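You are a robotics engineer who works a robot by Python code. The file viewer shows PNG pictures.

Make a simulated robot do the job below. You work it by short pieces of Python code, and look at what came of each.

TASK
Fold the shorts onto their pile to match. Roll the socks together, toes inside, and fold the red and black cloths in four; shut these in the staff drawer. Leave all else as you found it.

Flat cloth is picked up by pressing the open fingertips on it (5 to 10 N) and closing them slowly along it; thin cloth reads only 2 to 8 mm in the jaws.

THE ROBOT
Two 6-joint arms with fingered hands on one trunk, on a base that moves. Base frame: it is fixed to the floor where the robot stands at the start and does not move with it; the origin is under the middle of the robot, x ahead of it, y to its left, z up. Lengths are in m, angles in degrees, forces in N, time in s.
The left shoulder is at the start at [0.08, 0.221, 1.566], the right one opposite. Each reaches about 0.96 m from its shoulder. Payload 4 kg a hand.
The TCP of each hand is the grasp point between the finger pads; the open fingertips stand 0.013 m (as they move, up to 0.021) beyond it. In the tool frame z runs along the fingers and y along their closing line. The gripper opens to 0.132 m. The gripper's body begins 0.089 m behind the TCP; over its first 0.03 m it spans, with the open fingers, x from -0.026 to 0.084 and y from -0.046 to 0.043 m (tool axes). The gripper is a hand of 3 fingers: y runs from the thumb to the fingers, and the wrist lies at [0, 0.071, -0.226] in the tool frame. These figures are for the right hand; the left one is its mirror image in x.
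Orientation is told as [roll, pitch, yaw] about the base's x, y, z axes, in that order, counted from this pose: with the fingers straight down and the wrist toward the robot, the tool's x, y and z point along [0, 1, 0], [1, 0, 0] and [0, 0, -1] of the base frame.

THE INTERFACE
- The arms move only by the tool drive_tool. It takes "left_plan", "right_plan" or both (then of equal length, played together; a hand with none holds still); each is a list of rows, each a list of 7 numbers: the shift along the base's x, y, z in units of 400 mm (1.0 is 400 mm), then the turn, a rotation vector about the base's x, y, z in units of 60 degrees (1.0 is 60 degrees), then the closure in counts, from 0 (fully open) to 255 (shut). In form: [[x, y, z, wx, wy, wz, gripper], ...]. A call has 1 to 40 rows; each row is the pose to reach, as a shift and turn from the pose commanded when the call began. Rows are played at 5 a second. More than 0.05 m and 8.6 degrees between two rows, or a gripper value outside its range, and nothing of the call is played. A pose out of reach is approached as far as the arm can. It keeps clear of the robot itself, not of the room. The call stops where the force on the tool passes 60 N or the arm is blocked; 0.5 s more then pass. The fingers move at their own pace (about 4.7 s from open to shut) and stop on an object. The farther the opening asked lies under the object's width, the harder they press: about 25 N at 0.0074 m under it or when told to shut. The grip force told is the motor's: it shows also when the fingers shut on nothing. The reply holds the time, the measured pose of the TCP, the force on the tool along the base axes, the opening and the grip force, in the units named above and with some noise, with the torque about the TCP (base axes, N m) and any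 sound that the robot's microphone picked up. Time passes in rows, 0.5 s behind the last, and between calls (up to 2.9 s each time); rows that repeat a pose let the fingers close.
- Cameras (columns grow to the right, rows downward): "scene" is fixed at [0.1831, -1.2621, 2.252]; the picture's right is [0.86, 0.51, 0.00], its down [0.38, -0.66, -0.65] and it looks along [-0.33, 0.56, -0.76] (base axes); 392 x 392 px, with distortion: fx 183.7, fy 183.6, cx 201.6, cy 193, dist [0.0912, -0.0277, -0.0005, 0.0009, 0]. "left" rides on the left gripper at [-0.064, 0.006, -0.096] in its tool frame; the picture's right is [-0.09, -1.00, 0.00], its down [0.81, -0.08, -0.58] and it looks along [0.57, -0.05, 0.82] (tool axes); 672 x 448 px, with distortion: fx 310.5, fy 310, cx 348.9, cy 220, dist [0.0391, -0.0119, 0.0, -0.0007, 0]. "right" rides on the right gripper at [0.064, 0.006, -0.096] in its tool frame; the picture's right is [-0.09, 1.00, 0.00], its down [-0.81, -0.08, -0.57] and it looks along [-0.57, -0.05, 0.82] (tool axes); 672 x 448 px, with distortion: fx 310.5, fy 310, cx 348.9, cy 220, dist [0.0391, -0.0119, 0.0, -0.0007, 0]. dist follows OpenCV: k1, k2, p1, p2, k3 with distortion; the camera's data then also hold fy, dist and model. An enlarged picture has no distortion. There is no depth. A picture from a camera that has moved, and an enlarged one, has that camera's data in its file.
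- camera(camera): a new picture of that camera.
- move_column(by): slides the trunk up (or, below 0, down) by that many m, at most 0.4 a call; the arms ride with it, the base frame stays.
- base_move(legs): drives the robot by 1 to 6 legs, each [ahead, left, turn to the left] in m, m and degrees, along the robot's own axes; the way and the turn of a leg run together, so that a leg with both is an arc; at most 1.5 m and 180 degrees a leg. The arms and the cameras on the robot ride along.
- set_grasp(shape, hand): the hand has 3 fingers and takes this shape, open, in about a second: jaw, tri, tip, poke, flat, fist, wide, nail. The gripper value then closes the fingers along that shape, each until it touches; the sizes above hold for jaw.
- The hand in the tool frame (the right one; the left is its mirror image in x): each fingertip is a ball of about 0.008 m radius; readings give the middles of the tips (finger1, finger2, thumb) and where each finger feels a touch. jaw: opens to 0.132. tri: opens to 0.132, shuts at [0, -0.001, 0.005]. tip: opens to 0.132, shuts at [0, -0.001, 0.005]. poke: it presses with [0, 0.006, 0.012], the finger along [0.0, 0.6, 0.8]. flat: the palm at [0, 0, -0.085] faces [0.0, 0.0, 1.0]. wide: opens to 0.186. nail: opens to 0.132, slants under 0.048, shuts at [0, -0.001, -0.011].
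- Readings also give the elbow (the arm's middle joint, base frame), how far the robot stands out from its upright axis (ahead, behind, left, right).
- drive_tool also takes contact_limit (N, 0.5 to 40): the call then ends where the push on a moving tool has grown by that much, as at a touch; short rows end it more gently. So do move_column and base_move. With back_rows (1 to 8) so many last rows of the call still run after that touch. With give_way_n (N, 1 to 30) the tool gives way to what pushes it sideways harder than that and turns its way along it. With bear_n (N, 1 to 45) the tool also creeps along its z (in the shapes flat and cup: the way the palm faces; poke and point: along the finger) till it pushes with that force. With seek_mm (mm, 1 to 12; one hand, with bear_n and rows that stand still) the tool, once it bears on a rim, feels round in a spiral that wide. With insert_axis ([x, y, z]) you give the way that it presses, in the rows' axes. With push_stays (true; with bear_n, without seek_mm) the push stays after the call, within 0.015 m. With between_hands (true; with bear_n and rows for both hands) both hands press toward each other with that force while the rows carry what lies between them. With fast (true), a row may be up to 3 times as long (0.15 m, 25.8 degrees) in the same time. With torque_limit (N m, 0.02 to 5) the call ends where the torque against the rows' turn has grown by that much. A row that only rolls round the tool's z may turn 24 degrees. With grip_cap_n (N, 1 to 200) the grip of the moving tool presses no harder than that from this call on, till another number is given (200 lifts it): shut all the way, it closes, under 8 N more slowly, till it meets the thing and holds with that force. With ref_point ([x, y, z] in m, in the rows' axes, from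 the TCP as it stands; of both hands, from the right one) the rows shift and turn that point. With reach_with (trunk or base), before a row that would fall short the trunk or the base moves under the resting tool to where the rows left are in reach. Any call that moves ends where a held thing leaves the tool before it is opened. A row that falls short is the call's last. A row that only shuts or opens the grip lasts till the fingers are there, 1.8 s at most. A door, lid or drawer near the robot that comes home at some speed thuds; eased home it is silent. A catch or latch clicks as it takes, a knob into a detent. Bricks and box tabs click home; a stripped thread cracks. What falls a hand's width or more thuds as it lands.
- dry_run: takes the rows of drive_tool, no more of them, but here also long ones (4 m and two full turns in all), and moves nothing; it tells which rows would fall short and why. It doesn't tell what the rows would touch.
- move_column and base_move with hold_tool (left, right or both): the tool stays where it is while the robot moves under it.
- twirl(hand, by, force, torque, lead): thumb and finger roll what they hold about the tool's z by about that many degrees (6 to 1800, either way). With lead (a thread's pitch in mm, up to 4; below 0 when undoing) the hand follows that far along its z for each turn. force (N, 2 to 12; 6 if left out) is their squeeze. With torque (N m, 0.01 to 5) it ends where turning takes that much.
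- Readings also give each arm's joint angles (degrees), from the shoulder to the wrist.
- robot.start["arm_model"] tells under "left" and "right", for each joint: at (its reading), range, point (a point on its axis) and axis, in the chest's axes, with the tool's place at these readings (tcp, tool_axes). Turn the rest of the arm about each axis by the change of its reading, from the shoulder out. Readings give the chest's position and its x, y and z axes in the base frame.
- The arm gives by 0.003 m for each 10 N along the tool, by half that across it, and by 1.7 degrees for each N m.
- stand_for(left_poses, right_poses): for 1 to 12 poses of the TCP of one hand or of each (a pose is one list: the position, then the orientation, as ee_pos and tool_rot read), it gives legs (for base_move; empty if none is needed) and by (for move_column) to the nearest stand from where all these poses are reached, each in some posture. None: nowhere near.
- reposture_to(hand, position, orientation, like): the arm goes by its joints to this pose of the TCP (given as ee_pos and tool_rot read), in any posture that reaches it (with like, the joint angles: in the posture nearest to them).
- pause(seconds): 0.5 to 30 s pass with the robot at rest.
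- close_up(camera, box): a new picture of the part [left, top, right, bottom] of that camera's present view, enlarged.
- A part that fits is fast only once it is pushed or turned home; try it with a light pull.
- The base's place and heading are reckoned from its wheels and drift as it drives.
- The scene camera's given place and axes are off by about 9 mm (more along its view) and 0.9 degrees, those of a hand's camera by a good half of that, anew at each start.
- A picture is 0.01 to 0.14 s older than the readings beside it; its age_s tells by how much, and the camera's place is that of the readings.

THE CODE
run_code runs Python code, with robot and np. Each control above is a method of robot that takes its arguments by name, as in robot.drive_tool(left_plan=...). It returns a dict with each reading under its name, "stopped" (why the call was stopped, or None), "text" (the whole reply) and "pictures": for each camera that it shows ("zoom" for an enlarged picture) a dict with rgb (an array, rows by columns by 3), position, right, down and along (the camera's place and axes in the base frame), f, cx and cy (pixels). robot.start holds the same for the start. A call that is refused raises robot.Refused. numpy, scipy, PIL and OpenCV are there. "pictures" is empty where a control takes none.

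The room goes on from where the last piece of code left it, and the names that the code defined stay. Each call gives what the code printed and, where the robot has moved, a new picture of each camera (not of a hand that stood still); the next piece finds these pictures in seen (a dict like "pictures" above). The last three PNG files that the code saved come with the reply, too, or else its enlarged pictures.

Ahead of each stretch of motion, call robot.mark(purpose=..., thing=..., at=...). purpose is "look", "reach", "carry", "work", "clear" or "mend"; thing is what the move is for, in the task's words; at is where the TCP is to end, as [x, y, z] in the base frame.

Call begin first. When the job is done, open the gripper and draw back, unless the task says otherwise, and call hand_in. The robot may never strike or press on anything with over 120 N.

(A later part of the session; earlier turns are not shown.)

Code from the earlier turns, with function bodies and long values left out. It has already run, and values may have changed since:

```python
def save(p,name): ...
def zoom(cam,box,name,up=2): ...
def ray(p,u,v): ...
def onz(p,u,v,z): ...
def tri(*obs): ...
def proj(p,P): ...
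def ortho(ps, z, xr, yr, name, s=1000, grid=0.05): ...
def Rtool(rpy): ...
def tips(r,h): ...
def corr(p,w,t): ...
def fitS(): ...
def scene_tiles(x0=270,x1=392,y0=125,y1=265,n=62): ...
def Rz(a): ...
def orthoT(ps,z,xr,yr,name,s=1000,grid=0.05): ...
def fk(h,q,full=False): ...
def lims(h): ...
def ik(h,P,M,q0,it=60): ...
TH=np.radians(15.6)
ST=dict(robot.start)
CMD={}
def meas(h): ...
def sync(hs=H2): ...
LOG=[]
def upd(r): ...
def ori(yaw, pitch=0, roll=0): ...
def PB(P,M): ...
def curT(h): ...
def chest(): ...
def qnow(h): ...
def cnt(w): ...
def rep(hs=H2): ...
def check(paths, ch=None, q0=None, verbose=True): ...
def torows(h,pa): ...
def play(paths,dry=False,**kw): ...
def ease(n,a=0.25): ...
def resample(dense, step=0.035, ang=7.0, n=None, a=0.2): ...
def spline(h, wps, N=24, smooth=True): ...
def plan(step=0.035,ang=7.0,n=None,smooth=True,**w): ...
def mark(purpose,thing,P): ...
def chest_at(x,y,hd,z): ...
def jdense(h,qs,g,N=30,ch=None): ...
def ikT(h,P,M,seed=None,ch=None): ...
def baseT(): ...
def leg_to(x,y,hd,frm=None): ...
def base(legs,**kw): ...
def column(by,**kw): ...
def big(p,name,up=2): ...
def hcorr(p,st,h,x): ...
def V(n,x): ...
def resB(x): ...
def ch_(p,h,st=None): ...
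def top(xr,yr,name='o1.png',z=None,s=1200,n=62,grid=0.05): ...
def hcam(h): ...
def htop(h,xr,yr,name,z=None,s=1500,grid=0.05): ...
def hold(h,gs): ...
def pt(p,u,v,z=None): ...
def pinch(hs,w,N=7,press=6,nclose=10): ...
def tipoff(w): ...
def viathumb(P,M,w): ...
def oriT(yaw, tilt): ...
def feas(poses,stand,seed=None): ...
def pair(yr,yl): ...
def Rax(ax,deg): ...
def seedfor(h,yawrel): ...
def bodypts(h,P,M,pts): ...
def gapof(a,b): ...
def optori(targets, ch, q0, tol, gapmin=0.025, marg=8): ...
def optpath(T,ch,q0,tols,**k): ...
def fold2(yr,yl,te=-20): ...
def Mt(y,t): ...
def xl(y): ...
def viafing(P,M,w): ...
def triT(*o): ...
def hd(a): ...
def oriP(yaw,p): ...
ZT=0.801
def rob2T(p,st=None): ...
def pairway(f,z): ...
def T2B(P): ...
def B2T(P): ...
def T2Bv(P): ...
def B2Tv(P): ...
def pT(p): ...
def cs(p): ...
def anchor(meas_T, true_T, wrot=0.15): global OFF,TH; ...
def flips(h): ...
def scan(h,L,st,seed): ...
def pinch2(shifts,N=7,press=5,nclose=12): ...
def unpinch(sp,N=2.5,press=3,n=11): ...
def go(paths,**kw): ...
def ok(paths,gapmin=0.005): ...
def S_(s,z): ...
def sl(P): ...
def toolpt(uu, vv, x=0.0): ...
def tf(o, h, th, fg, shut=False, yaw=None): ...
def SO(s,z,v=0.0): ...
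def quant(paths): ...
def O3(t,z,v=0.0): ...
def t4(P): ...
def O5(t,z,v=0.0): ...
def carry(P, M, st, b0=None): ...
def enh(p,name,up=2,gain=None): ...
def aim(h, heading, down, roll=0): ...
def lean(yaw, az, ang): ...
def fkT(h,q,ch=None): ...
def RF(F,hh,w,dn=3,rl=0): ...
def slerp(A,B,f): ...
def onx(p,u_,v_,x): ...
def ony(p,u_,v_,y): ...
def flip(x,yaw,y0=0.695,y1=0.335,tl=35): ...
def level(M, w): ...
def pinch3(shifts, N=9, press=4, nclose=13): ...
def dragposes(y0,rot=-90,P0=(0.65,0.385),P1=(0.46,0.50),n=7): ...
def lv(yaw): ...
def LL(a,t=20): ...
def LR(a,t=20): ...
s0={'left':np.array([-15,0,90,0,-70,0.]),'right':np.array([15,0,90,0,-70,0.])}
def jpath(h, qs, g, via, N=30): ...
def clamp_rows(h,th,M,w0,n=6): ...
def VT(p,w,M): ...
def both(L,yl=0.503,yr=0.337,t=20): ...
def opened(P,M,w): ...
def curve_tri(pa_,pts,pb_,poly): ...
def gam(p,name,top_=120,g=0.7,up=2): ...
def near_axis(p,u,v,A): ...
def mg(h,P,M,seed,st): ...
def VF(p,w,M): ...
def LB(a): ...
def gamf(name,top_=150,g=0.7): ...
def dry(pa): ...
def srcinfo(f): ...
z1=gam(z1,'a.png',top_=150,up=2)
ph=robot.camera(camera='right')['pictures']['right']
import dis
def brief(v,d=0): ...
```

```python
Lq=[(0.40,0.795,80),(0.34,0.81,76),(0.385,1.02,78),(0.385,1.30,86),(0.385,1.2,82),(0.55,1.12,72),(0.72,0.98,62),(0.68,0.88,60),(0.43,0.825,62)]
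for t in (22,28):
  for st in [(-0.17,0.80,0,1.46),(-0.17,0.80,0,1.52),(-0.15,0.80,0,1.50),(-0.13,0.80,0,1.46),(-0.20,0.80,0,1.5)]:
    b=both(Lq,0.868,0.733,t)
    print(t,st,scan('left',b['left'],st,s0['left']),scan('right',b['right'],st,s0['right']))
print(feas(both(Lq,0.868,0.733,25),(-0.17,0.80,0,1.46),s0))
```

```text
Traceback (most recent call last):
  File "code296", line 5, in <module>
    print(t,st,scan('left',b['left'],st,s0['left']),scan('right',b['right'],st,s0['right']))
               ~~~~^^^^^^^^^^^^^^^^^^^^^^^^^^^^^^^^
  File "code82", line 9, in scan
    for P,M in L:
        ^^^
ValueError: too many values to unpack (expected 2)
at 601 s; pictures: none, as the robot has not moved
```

```python
def b2(L,yl,yr,t): return {h:[(P,M) for P,M,_ in v] for h,v in both(L,yl,yr,t).items()}
for t in (22,28):
  for st in [(-0.17,0.80,0,1.46),(-0.17,0.80,0,1.52),(-0.15,0.80,0,1.50),(-0.13,0.80,0,1.46),(-0.13,0.80,0,1.40)]:
    b=b2(Lq,0.868,0.733,t)
    print(t,st,scan('left',b['left'],st,s0['left']),scan('right',b['right'],st,s0['right']))
print(feas(b2(Lq,0.868,0.733,25),(-0.17,0.80,0,1.46),s0))
```

```text
22 (-0.17, 0.8, 0, 1.46) [62, 52, 29, 2, 9, 26, -16, -32, 56] [62, 52, 30, 2, 9, 26, -16, -32, 56]
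22 (-0.17, 0.8, 0, 1.52) [44, 57, 39, 6, 15, 35, -43, -66, 61] [44, 58, 39, 6, 15, 35, -43, -66, 61]
22 (-0.15, 0.8, 0, 1.5) [56, 53, 33, 1, 10, 31, -17, -38, 63] [56, 53, 33, 1, 10, 31, -17, -39, 63]
22 (-0.13, 0.8, 0, 1.46) [56, 47, 24, -34, 3, 23, 38, 19, 55] [56, 47, 25, -33, 3, 23, 37, 19, 55]
22 (-0.13, 0.8, 0, 1.4) [52, 43, 16, -38, -12, 14, 40, 45, 45] [52, 43, 16, -38, -11, 14, 40, 45, 45]
28 (-0.17, 0.8, 0, 1.46) [63, 53, 30, 3, 9, 25, -21, -36, 55] [63, 53, 30, 3, 10, 25, -21, -36, 55]
28 (-0.17, 0.8, 0, 1.52) [43, 58, 40, 6, 15, 34, -47, -69, 60] [43, 58, 40, 7, 15, 34, -47, -69, 60]
28 (-0.15, 0.8, 0, 1.5) [55, 53, 34, 2, 10, 30, -21, -42, 62] [55, 53, 34, 2, 10, 30, -21, -42, 62]
28 (-0.13, 0.8, 0, 1.46) [57, 47, 25, -27, 3, 23, 34, -1, -990] [57, 47, 25, -26, 4, 23, 34, -1, -993]
28 (-0.13, 0.8, 0, 1.4) [52, 43, 16, -37, -6, 13, 40, 43, 44] [52, 44, 16, -37, -5, 13, 40, 43, 44]
{'left': -34, 'right': -34, 'gap': np.float64(0.049)}
at 601 s; pictures: none, as the robot has not moved
```

```python
mark('reach','black cloth',[0.31,0.90,0.80])
base([leg_to(-0.165,0.80,0)])
rep()
tL=25
PLp=np.array([0.305,0.915,0.80]); PRp=np.array([0.27,0.68,0.84])
qL=ikT('left',PLp,LL(80,tL),s0['left']); qR=ikT('right',PRp,LR(72,tL),s0['right'])
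print(qL,qR)
z1=zoom('scene',[272,140,312,180],'a.png'); z1=gam(z1,'a.png',top_=150,up=2)
```

```text
base T [-0.166  0.802  0.262] None
t 602.7 stopped: None base [-0.3636, 0.7393, 15.7] chest z 1.4592
  left T [0.309 1.052 0.895] rot [-0.1, -48.0, -29.8] F [1.7, -1.6, 1.0] open 0.0269 gf 0.1 q [ 20.5  -8.  107.3   7.4 -95.8 -64.9]
  right T [0.286 0.749 0.885] rot [9.5, 1.5, -84.6] F [0.6, 0.2, 0.3] open 0.0917 gf 0.1 q [-17.3  -7.2 107.7  33.5 -73.8 112.2]
[ -5.242 -19.485  83.539  27.214 -28.397 -39.819] [ -5.736 -27.018 101.015  14.466 -44.261 -26.902]
at 603 s; pictures: scene, right, left, a.png
```

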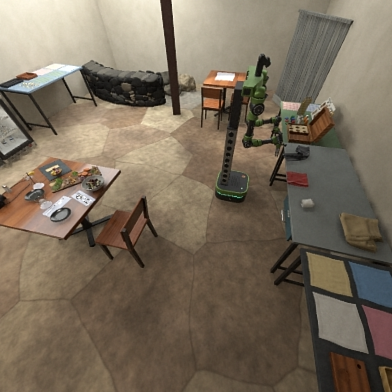

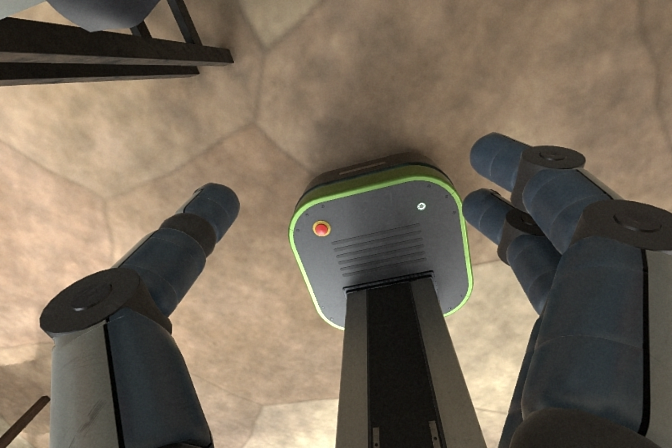

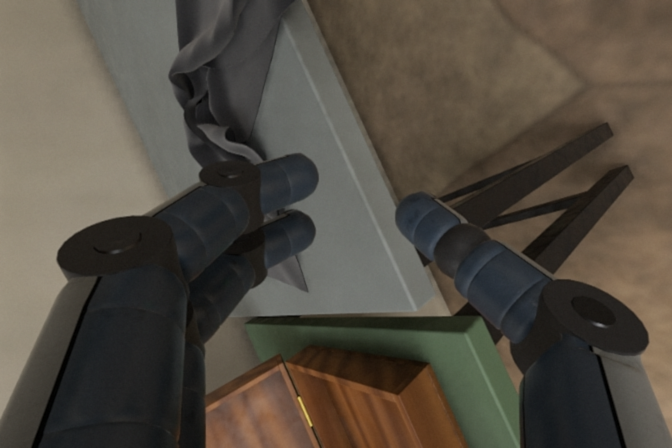

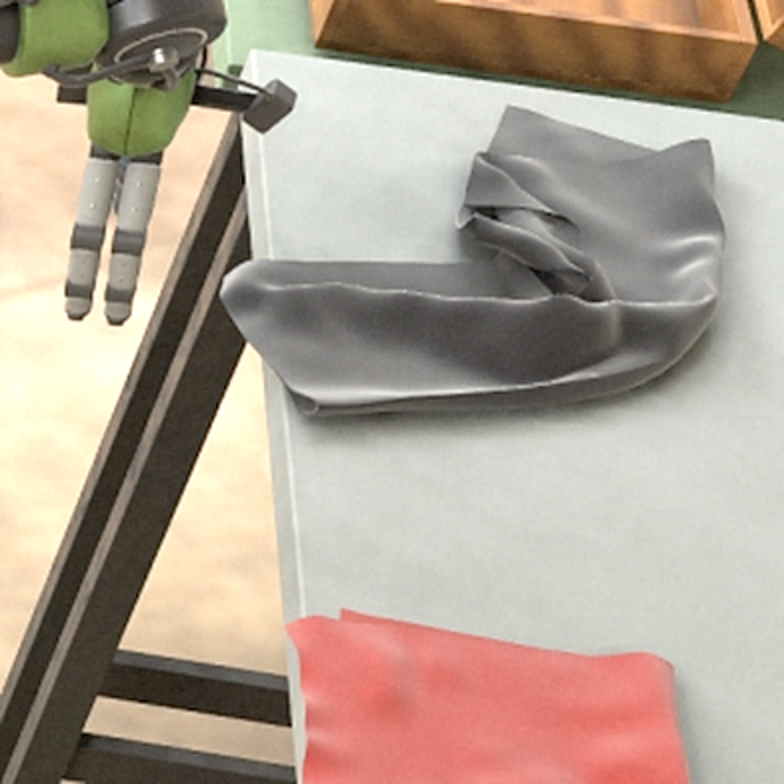

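```python
PLp=np.array([0.315,0.905,0.79]); PRp=np.array([0.28,0.68,0.84])
qL=ikT('left',PLp,LL(80,tL),s0['left']); qR=ikT('right',PRp,LR(72,tL),s0['right'])
dl=jpath('left',[qL],cnt(0.06),[PLp]); dr=jpath('right',[qR],cnt(0.05),[PRp])
pa=quant(resample({'left':dl,'right':dr},step=0.035,ang=7.5))
check(pa); print(dry(pa))
print(B2T(pa['left'][-1][0]),B2T(pa['right'][-1][0]))
print([np.round(B2T(x[0]),3).tolist() for x in pa['right'][::3]])
```

```text
left n 22 maxerr 0.0001 bad [] margin [ 87.  48.  40. 138.  20. 107.] maxdq 4 wall 0.331 low 0.733 qend [ -8. -17.  80.  26. -26. -37.]
right n 22 maxerr 0.0000 bad [] margin [ 83.  40.  37. 131.  42.  62.] maxdq 9 wall 0.347 low 0.791 qend [ -5. -26. 100.  15. -45. -27.]
 arm gap 0.160
True
[0.315 0.905 0.79 ] [0.28 0.68 0.84]
[[0.286, 0.748, 0.884], [0.285, 0.739, 0.878], [0.284, 0.728, 0.871], [0.283, 0.717, 0.864], [0.282, 0.707, 0.857], [0.281, 0.696, 0.851], [0.281, 0.686, 0.844], [0.28, 0.68, 0.84]]
at 603 s; pictures: scene
```

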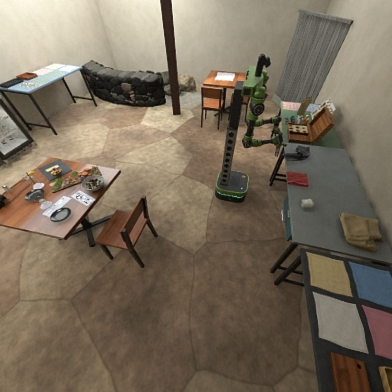

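```python
go(pa); rep()
pl=robot.camera(camera='left')['pictures']['left']; pl_=gam(ch_(pl,'left'),'a.png',top_=170,up=2)
pr=robot.camera(camera='right')['pictures']['right']; pr_=gam(ch_(pr,'right'),'b.png',top_=170,up=2)
z1=zoom('scene',[274,146,302,174],'c.png'); z1=gam(cs(z1),'c.png',top_=200,up=2)
```

```text
t 608.5 stopped: None base [-0.3641, 0.7391, 15.7] chest z 1.4592
  left T [0.313 0.904 0.792] rot [1.3, -80.2, -10.6] F [4.1, -1.2, 0.7] open 0.059 gf 0.0 q [ -8.1 -17.3  80.1  25.  -25.8 -35.8]
  right T [0.277 0.679 0.842] rot [0.4, -71.8, 40.2] F [0.3, 0.5, 0.1] open 0.0499 gf 0.0 q [ -5.1 -25.9 100.8  14.7 -45.6 -27.6]
at 609 s; pictures: scene, right, left, a.png, b.png, c.png
```

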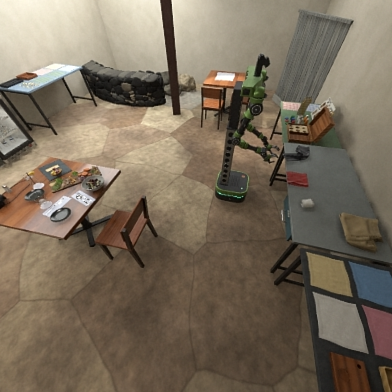

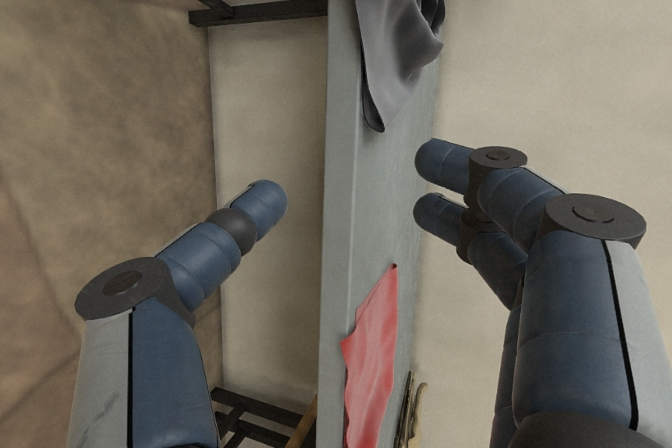

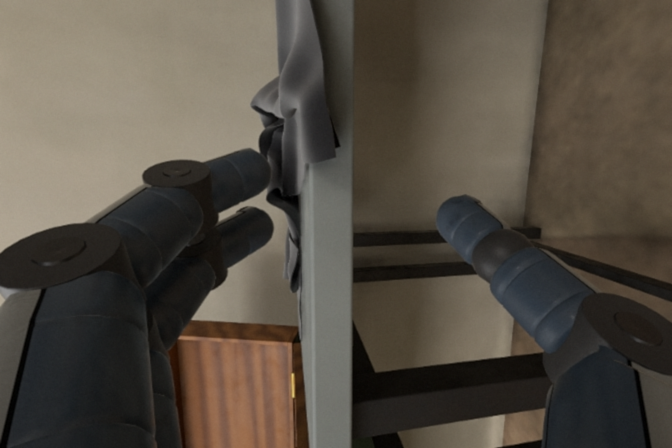

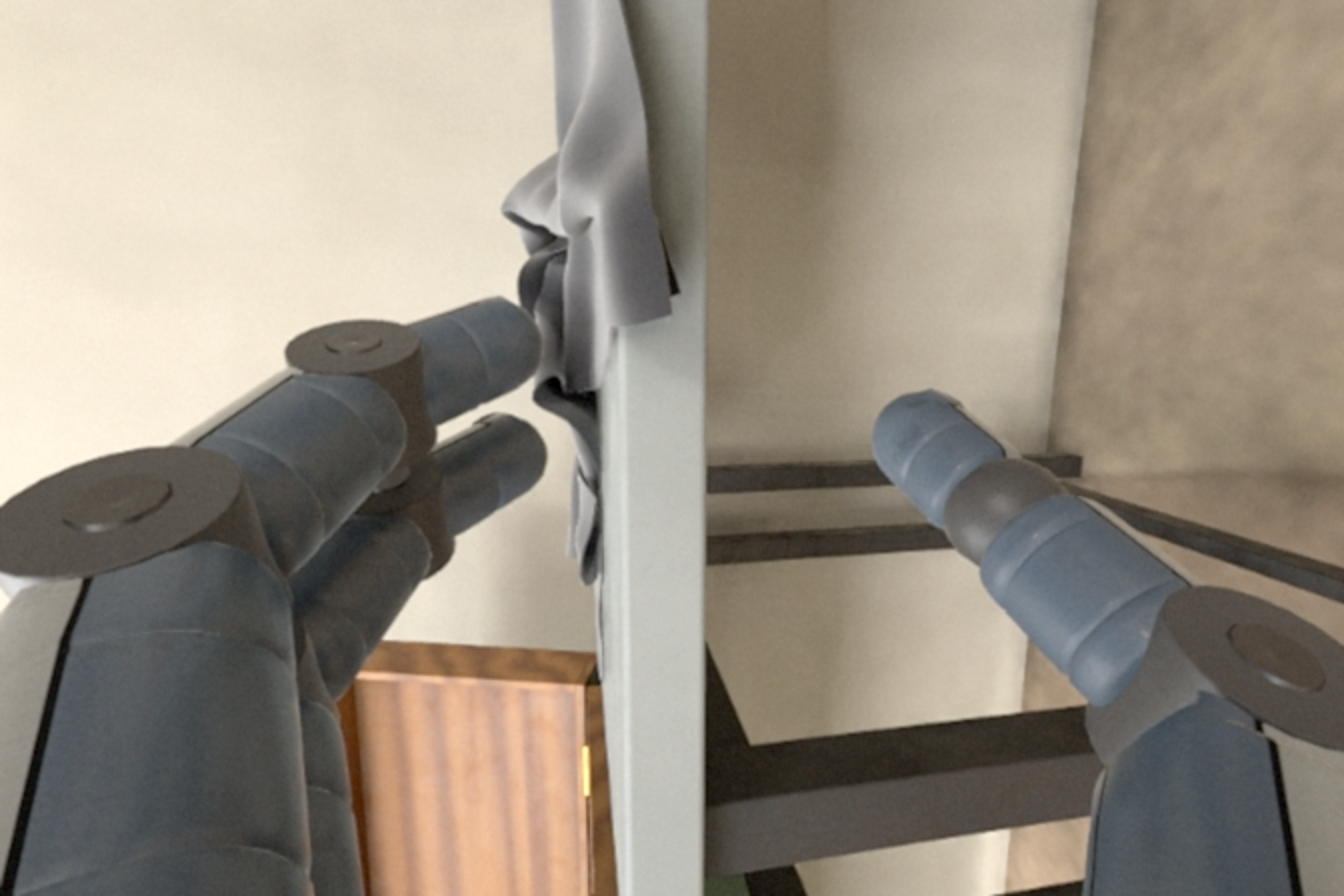

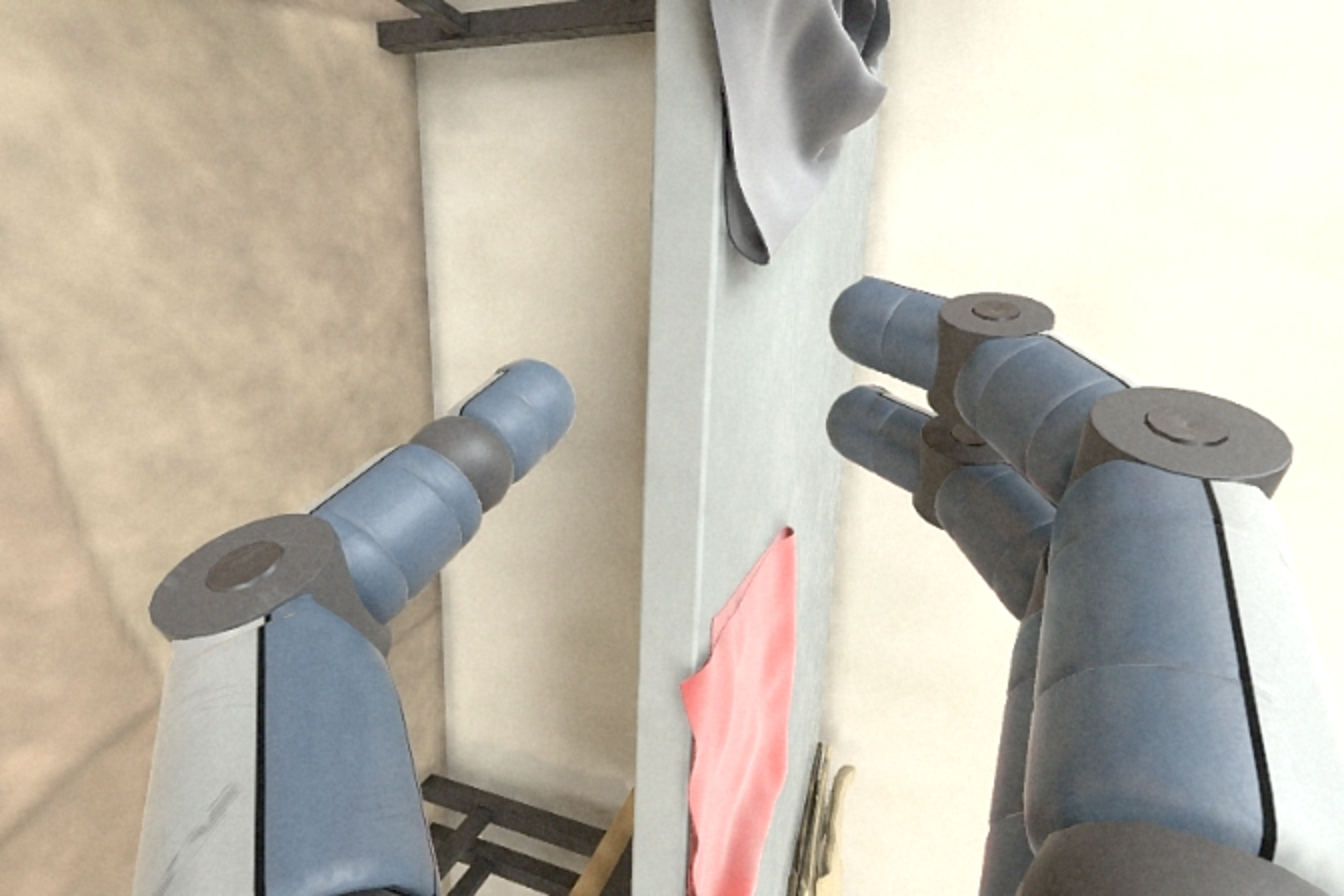

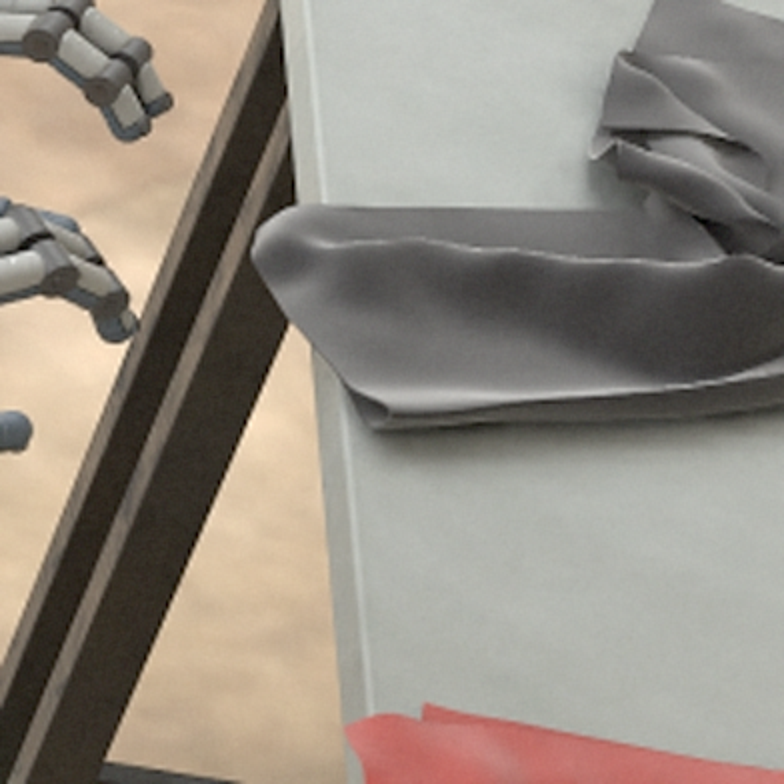

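```python
for nm,(u,v) in dict(tip=(670,316),tip2=(680,294),edge_left=(616,326),hem1=(648,130),hem2=(622,0),ridge=(595,220),tabtop=(622,500),tabbot=(706,500)).items():
    print(nm,[onx(pl_,u,v,x) for x in (0.375,0.39,0.405,0.418)])
print('tri',triT((pl_,670,316),(z1,252,255)),triT((pl_,670,316),(z1,275,215)))
print('edge',[onx(pr_,u,v,0.418) for u,v in ((712,300),(652,300))])
print('fold corner',triT((pr_,765,263),(z1,388,412)), pt(pr_,765,263,0.81),pt(pr_,738,250,0.803),pt(z1,375,428,0.803),pt(z1,305,207,0.804))
zl=zoom('left',[250,60,390,200],'a.png'); gam(zl,'a.png',top_=120,up=1)
```

```text
tip [array([0.375, 0.883, 0.79 ]), array([0.39 , 0.883, 0.788]), array([0.405, 0.883, 0.786]), array([0.418, 0.883, 0.784])]
tip2 [array([0.375, 0.878, 0.787]), array([0.39 , 0.877, 0.785]), array([0.405, 0.876, 0.782]), array([0.418, 0.876, 0.78 ])]
edge_left [array([0.375, 0.886, 0.804]), array([0.39 , 0.886, 0.803]), array([0.405, 0.886, 0.802]), array([0.418, 0.887, 0.802])]
hem1 [array([0.375, 0.838, 0.796]), array([0.39 , 0.834, 0.794]), array([0.405, 0.83 , 0.792]), array([0.418, 0.826, 0.791])]
hem2 [array([0.375, 0.81 , 0.802]), array([0.39 , 0.803, 0.8  ]), array([0.405, 0.797, 0.799]), array([0.418, 0.791, 0.798])]
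ridge [array([0.375, 0.86 , 0.809]), array([0.39 , 0.858, 0.809]), array([0.405, 0.855, 0.808]), array([0.418, 0.854, 0.808])]
tabtop [array([0.375, 0.934, 0.803]), array([0.39 , 0.938, 0.802]), array([0.405, 0.943, 0.801]), array([0.418, 0.947, 0.801])]
tabbot [array([0.375, 0.935, 0.78 ]), array([0.39 , 0.94 , 0.776]), array([0.405, 0.944, 0.773]), array([0.418, 0.948, 0.77 ])]
tri (array([0.391, 0.88 , 0.783]), [0.0051, 0.0051]) (array([0.395, 0.886, 0.791]), [0.0047, 0.0047])
edge [array([0.418, 0.7  , 0.796]), array([0.418, 0.699, 0.769])]
fold corner (array([0.428, 0.718, 0.818]), [0.0024, 0.0024]) [0.451 0.718 0.81 ] [0.429 0.722 0.803] [0.429 0.729 0.803] [0.406 0.884 0.804]
at 609 s; pictures: a.png
```

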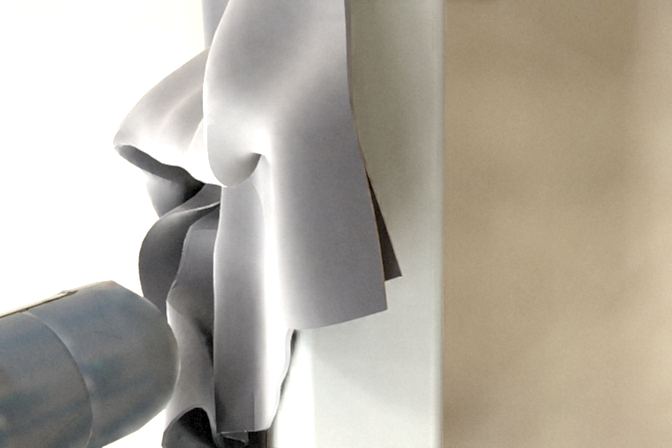

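```python
M=LL(80,tL)
yl=0.862
wp=[VT([0.372,0.876,0.752],0.066,M),VT([0.401,yl,0.757],0.066,M),VT([0.402,yl,0.779],0.05,M),VT([0.401,yl,0.7945],0.032,M)]
mark('reach','black cloth',wp[-1][0])
pa=quant(plan(left=wp,step=0.014)); check(pa)
go(pa,contact_limit=8); rep(('left',)); print(tips(ST,'left'))
zl=zoom('left',[220,90,460,330],'a.png'); gam(zl,'a.png',top_=130,up=1)
z1=zoom('scene',[276,148,300,172],'c.png'); z1=gam(cs(z1),'c.png',top_=200,up=2)
```

```text
left n 11 maxerr 0.0001 bad [] margin [ 94.  50.  67. 139.  84. 136.] maxdq 3 wall 0.420 low 0.733 qend [-13.  -6.  75.  15. -31. -22.]
t 613.8 stopped: None base [-0.3641, 0.7391, 15.7] chest z 1.4592
  left T [0.399 0.861 0.82 ] rot [1.2, -80.2, -10.5] F [4.1, -2.1, -1.0] open 0.0323 gf 0.0 q [-13.9  -6.4  76.2  13.5 -30.8 -20.2]
[[0.172 0.933 0.843]
 [0.177 0.957 0.842]
 [0.164 0.946 0.798]]
at 614 s; pictures: scene, left, a.png, c.png
```

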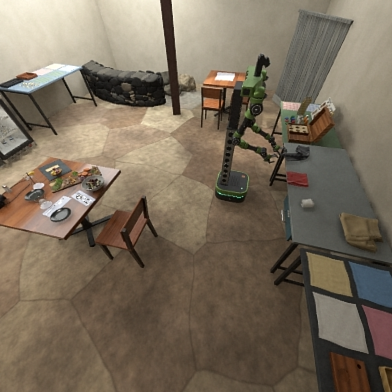

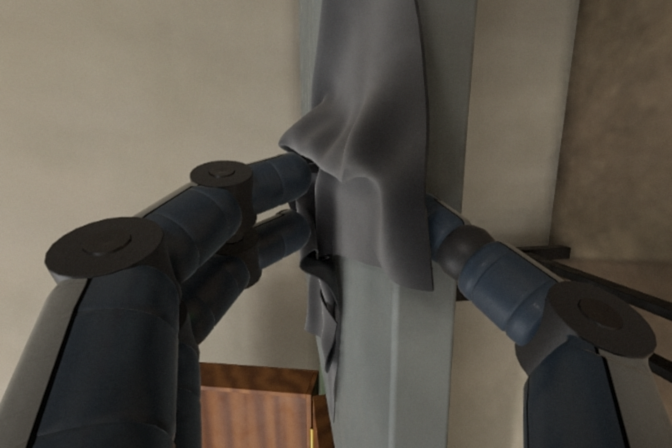

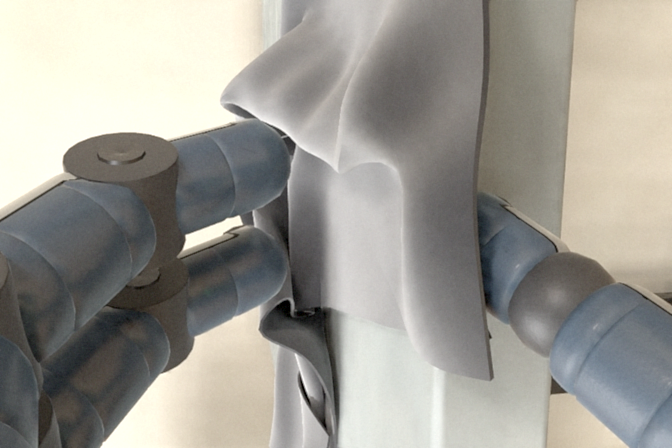

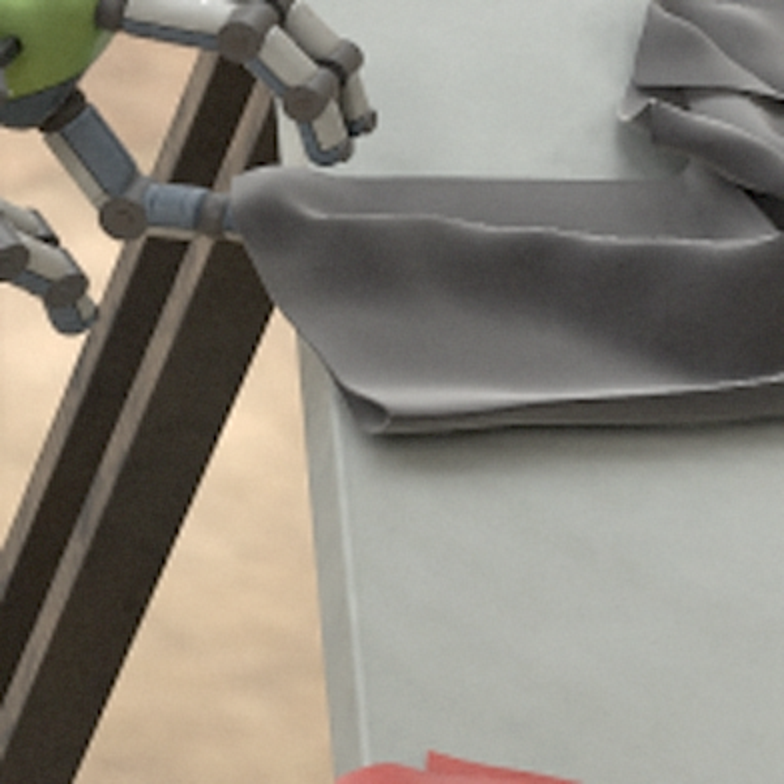

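```python
th=np.array([0.401,yl,0.7945])
mark('reach','black cloth',viathumb(th,M,0))
play({'left':clamp_rows('left',th,M,0.032)}); rep(('left',))
zl=zoom('left',[220,90,460,330],'a.png'); gam(zl,'a.png',top_=130,up=1)
print(ST['text'][-900:])
```

```text
t 616.2 stopped: None base [-0.3641, 0.7391, 15.7] chest z 1.4593
  left T [0.398 0.862 0.807] rot [1.8, -80.4, -11.1] F [3.7, -1.3, 5.0] open 0.0 gf 24.9 q [-13.7  -5.5  72.5  15.  -27.9 -22. ]
0]
left_opening: 0.1319
left_gripper_force: 0.1
left_shape: jaw
left_fingertips: [[-0.012, 0.0741, 0.0042], [0.0122, 0.0733, 0.0047], [-0.0003, -0.0752, 0.0039]]
left_joint angles: [11.7, 17.6, 0.0, 56.9, -8.1, -113.5, -12.4]
left_elbow: [0.226, 0.251, 1.219]
right_ee_pos: [0.401, -0.1086, 0.8477]
right_tool_rot: [-0.1, 0.1, 0.1]
right_ft_force: [0.0, 0.0, 0.0]
right_torque: [0.0, 0.0, 0.0]
right_opening: 0.1319
right_gripper_force: 0.0
right_shape: jaw
right_fingertips: [[0.0125, 0.0741, 0.0045], [-0.0121, 0.0739, 0.005], [0.001, -0.076, 0.0039]]
right_joint angles: [-16.1, 7.1, 0.0, 68.1, 11.1, -113.7, 16.9]
right_elbow: [0.161, -0.198, 1.198]
trunk travel left (down, up): [-0.818, 0.022]
robot x, y, heading: [-0.0019, -0.0006, -0.3]
stands out: [0.6, 0.29, 0.36, 0.31]
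chest position: [0.0036, 0.0008, 1.5654]
chest axes: [[1.0, 0.0, -0.0023], [0.0, 1.0, -0.0005], [0.0023, 0.0005, 1.0]]
at 616 s; pictures: scene, left, a.png
```

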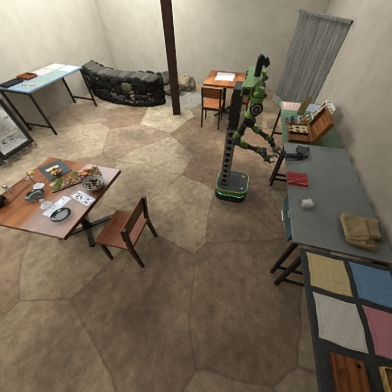

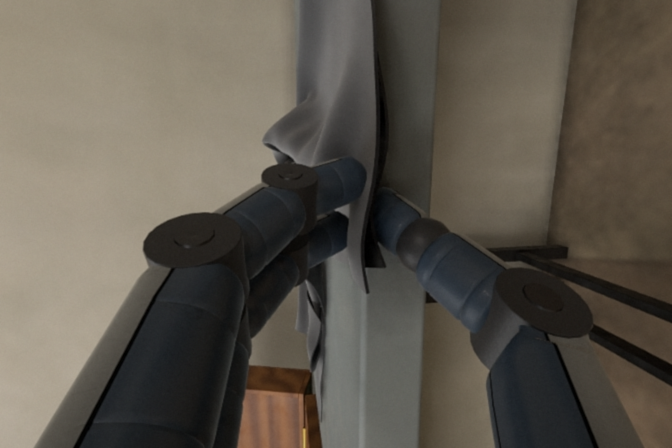

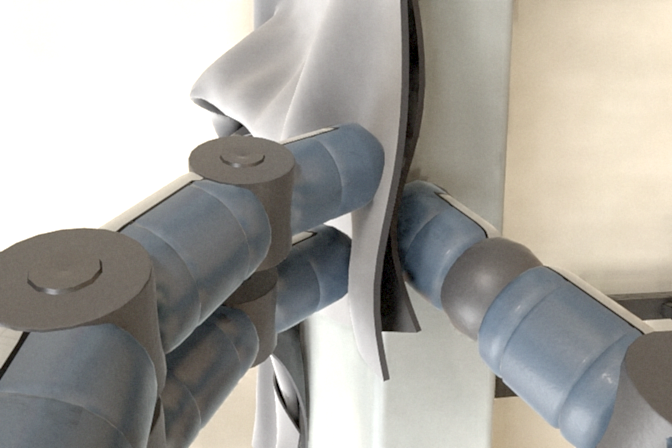

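```python
P0=B2T(CMD['left'][0]); MRc=LR(80,tL)
wl=[(P0+[-0.02,0,0.005],M,None),(P0+[-0.06,0.0,0.006],M,None)]
wr=[VT([0.30,0.70,0.775],0.055,LR(77,tL)),VT([0.325,0.715,0.752],0.062,MRc)]
mark('work','black cloth',wl[-1][0])
pa=quant(plan(left=wl,right=wr,step=0.012)); check(pa); print(dry(pa))
go(pa); rep()
pr=robot.camera(camera='right')['pictures']['right']; pr_=gam(ch_(pr,'right'),'b.png',top_=170,up=2)
z1=zoom('scene',[274,148,298,172],'c.png'); z1=gam(cs(z1),'c.png',top_=200,up=2)
```

```text
left n 9 maxerr 0.0001 bad [] margin [ 91.  52.  66. 148.  86. 148.] maxdq 2 wall 0.414 low 0.748 qend [-16. -14.  81.  12. -28. -18.]
right n 9 maxerr 0.0001 bad [] margin [ 95.  42.  49. 145.  71. 144.] maxdq 3 wall 0.344 low 0.735 qend [-12. -15.  78.  19. -26. -28.]
 arm gap 0.074
True
t 619.1 stopped: None base [-0.3641, 0.7391, 15.7] chest z 1.4592
  left T [0.337 0.863 0.811] rot [1.1, -80.2, -10.4] F [4.8, -1.4, -0.4] open 0.0 gf 24.6 q [-17.  -14.5  81.7  10.5 -27.6 -15.4]
  right T [0.325 0.715 0.793] rot [-0.5, -79.7, 41.0] F [0.2, 0.4, 0.6] open 0.0612 gf 0.1 q [-12.  -15.5  79.4  18.9 -26.  -27.2]
at 619 s; pictures: scene, right, left, b.png, c.png
```

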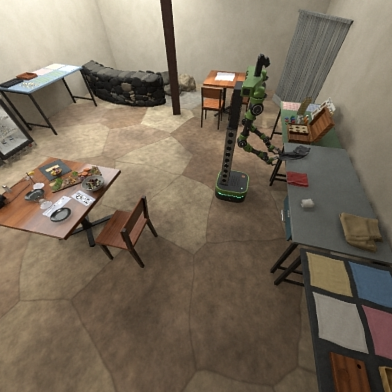

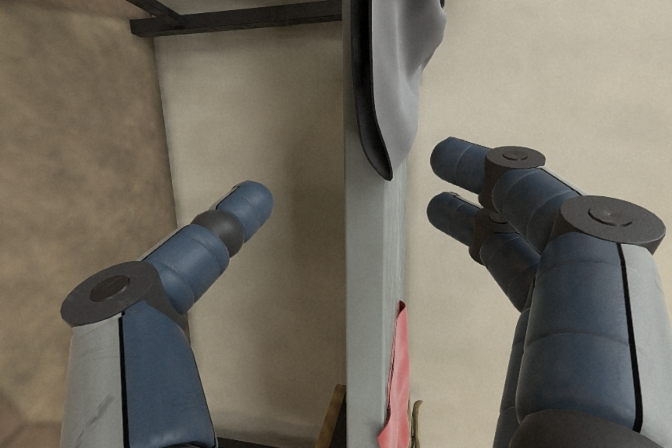

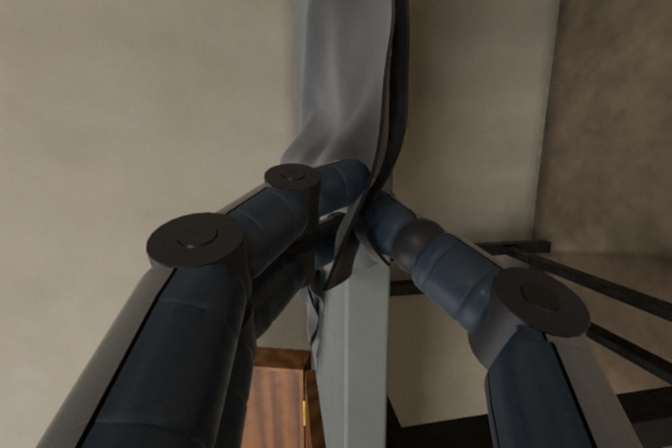

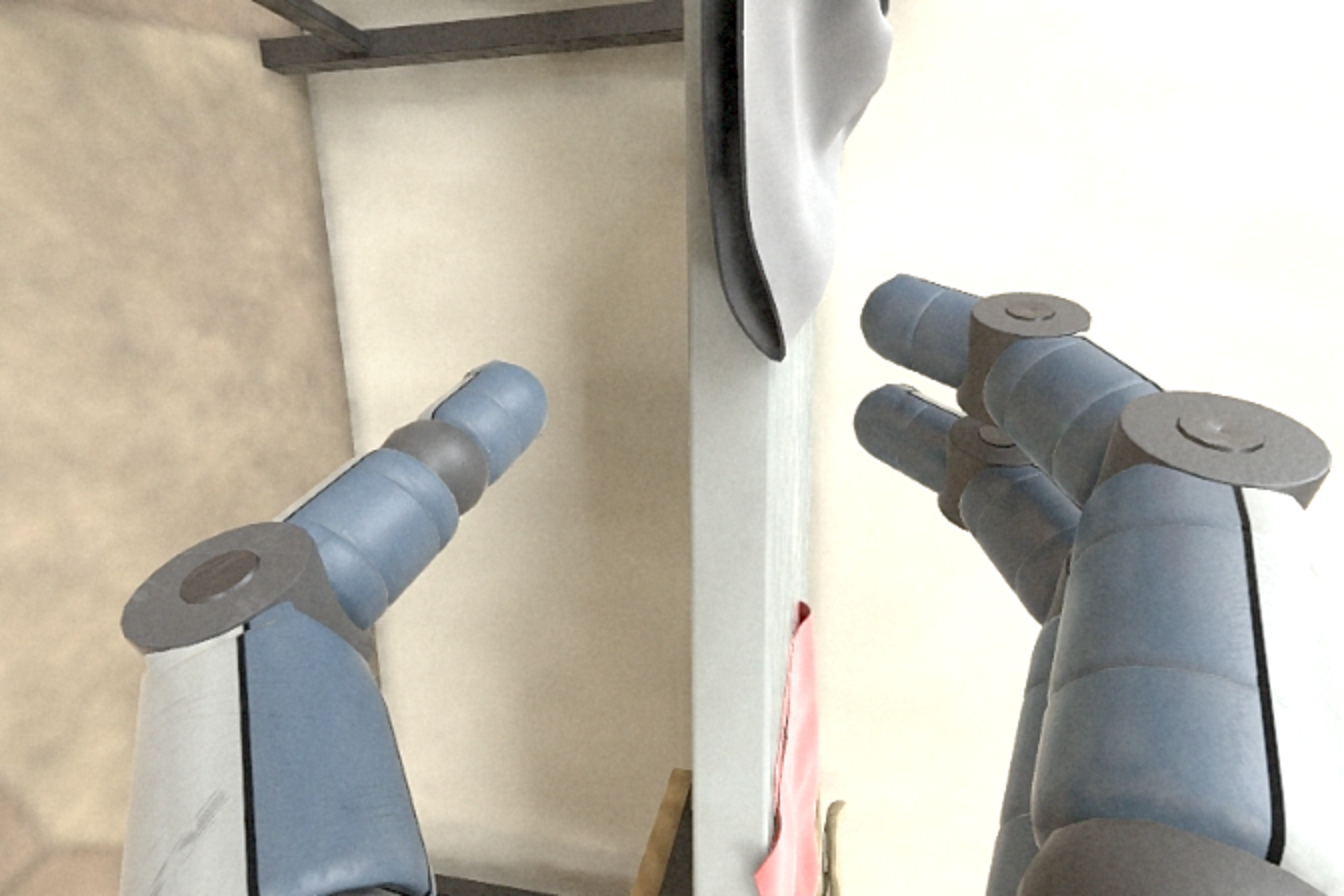

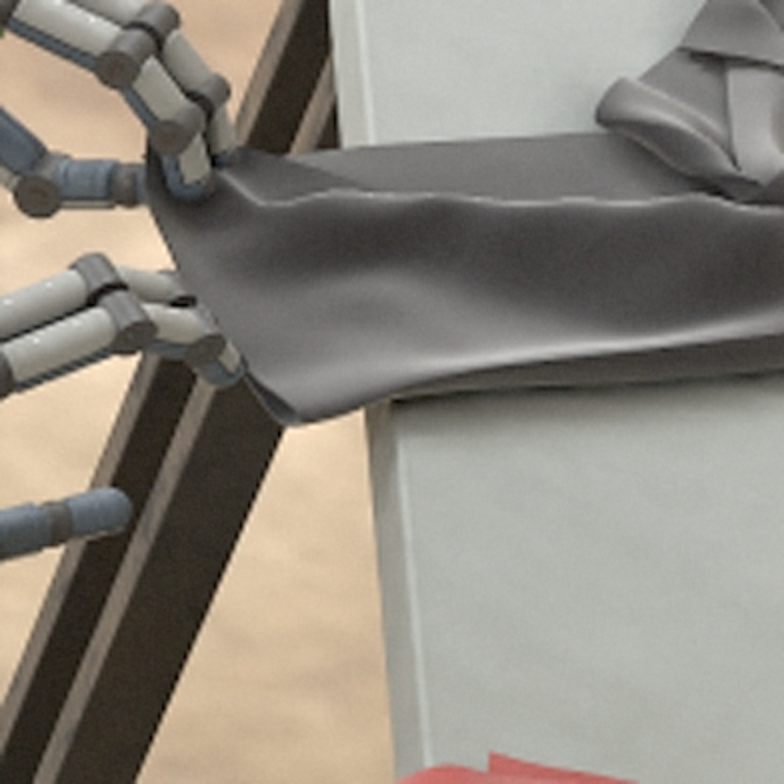

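```python
print('fold corner',triT((pr_,780,360),(z1,298,425)))
poly=[(298,425),(270,400),(245,370),(215,325),(190,280),(165,230),(148,180)]
try:
    print(curve_tri(pr_,[(780,345),(752,270),(745,150),(743,20),(725,290),(710,200)],z1,poly))
except Exception as e: print(e)
for u,v in [(780,360),(752,270),(745,150),(725,290),(710,200)]:
    print([onx(pr_,u,v,x) for x in (0.35,0.365,0.38)])
```

```text
fold corner (array([0.378, 0.719, 0.804]), [0.0014, 0.0014])
(780, 345) (array([0.379, 0.722, 0.803]), [0.0002, 0.0002])
(752, 270) (array([0.375, 0.742, 0.795]), [0.0, 0.0])
(745, 150) (array([0.362, 0.768, 0.795]), [0.0, 0.0])
(743, 20) (array([0.352, 0.791, 0.796]), [0.0002, 0.0002])
(725, 290) (array([0.384, 0.739, 0.788]), [0.0022, 0.0022])
(710, 200) (array([0.378, 0.761, 0.783]), [0.0001, 0.0001])
None
[array([0.35 , 0.72 , 0.805]), array([0.365, 0.719, 0.804]), array([0.38 , 0.718, 0.803])]
[array([0.35 , 0.74 , 0.798]), array([0.365, 0.741, 0.797]), array([0.38 , 0.743, 0.795])]
[array([0.35 , 0.765, 0.797]), array([0.365, 0.769, 0.795]), array([0.38 , 0.773, 0.793])]
[array([0.35 , 0.736, 0.792]), array([0.365, 0.737, 0.79 ]), array([0.38 , 0.737, 0.787])]
[array([0.35 , 0.755, 0.789]), array([0.365, 0.758, 0.786]), array([0.38 , 0.761, 0.783])]
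at 619 s; pictures: none, as the robot has not moved
```

```python
yr=0.743
wp=[VT([0.372,0.733,0.752],0.062,MRc),VT([0.396,yr,0.758],0.062,MRc),VT([0.397,yr,0.778],0.05,MRc),VT([0.397,yr,0.793],0.032,MRc)]
mark('reach','black cloth',wp[-1][0])
pa=quant(plan(right=wp,step=0.014)); check(pa)
go(pa,contact_limit=8); rep(('right',))
zr=zoom('right',[220,90,460,330],'a.png'); gam(zr,'a.png',top_=150,up=1)
z1=zoom('scene',[274,148,298,172],'c.png'); z1=gam(cs(z1),'c.png',top_=200,up=2)
```

```text
right n 9 maxerr 0.0001 bad [] margin [ 93.  52.  68. 145.  84. 145.] maxdq 3 wall 0.415 low 0.735 qend [-14.  -6.  75.  14. -31. -20.]
t 623.6 stopped: None base [-0.3641, 0.7391, 15.7] chest z 1.4592
  right T [0.395 0.743 0.819] rot [-0.5, -79.7, 41.0] F [0.2, 0.6, -0.5] open 0.0328 gf 0.2 q [-14.3  -6.9  76.8  12.9 -31.3 -19.4]
at 624 s; pictures: scene, right, a.png, c.png
```

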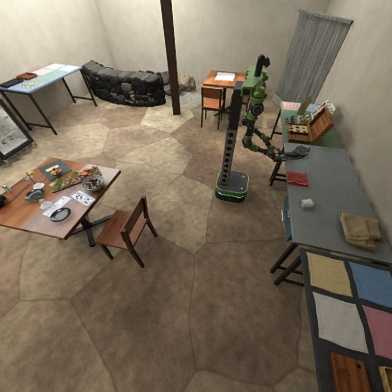

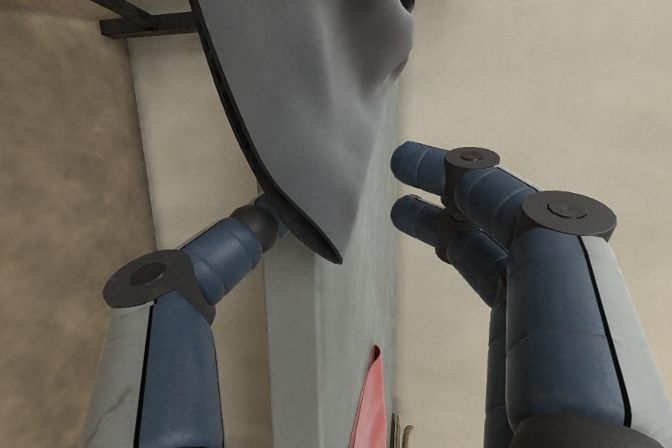

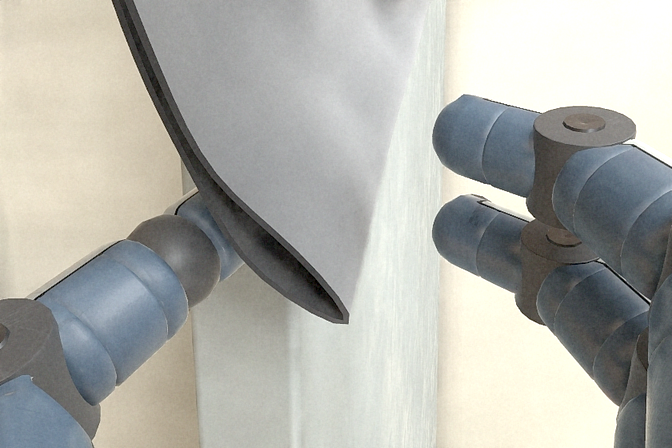

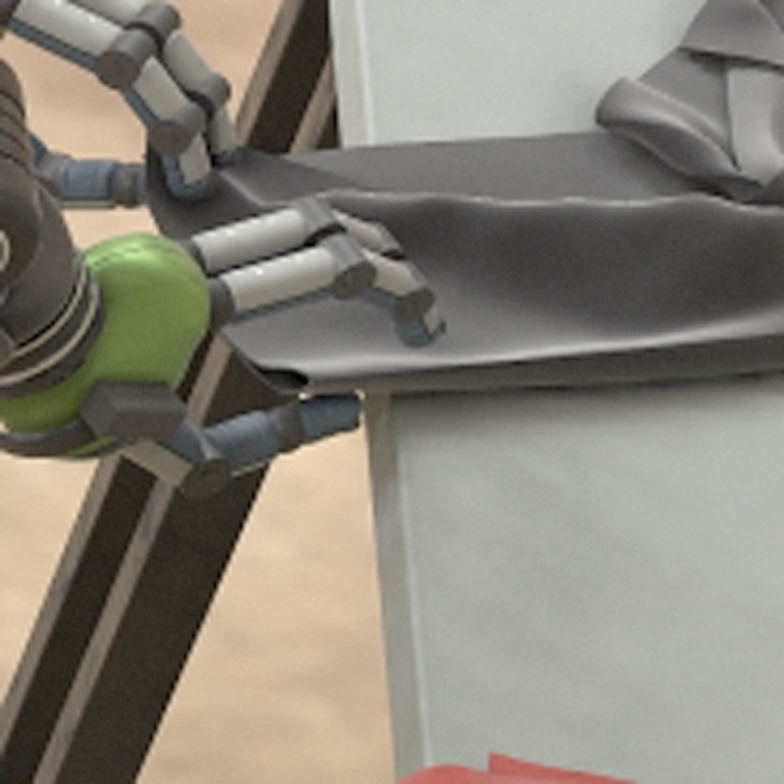

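```python
th=np.array([0.397,yr,0.7945])
mark('reach','black cloth',viathumb(th,MRc,0))
play({'right':clamp_rows('right',th,MRc,0.032)}); rep()
zr=zoom('right',[220,60,490,330],'a.png'); gam(zr,'a.png',top_=150,up=1)
z1=zoom('scene',[274,148,298,172],'c.png'); z1=gam(cs(z1),'c.png',top_=200,up=2)
print(np.linalg.norm(curT('left')[0]-curT('right')[0]))
```

```text
t 626.2 stopped: None base [-0.3641, 0.7391, 15.7] chest z 1.4592
  left T [0.337 0.863 0.811] rot [1.0, -80.2, -10.3] F [4.5, -1.5, -0.4] open 0.0 gf 25.2 q [-17.1 -14.5  81.7  10.5 -27.6 -15.4]
  right T [0.392 0.741 0.805] rot [-0.6, -79.7, 41.0] F [0.3, 0.7, 0.9] open 0.0 gf 25.1 q [-14.2  -6.2  73.6  14.2 -28.8 -21. ]
0.13353970151702735
at 627 s; pictures: scene, right, a.png, c.png
```

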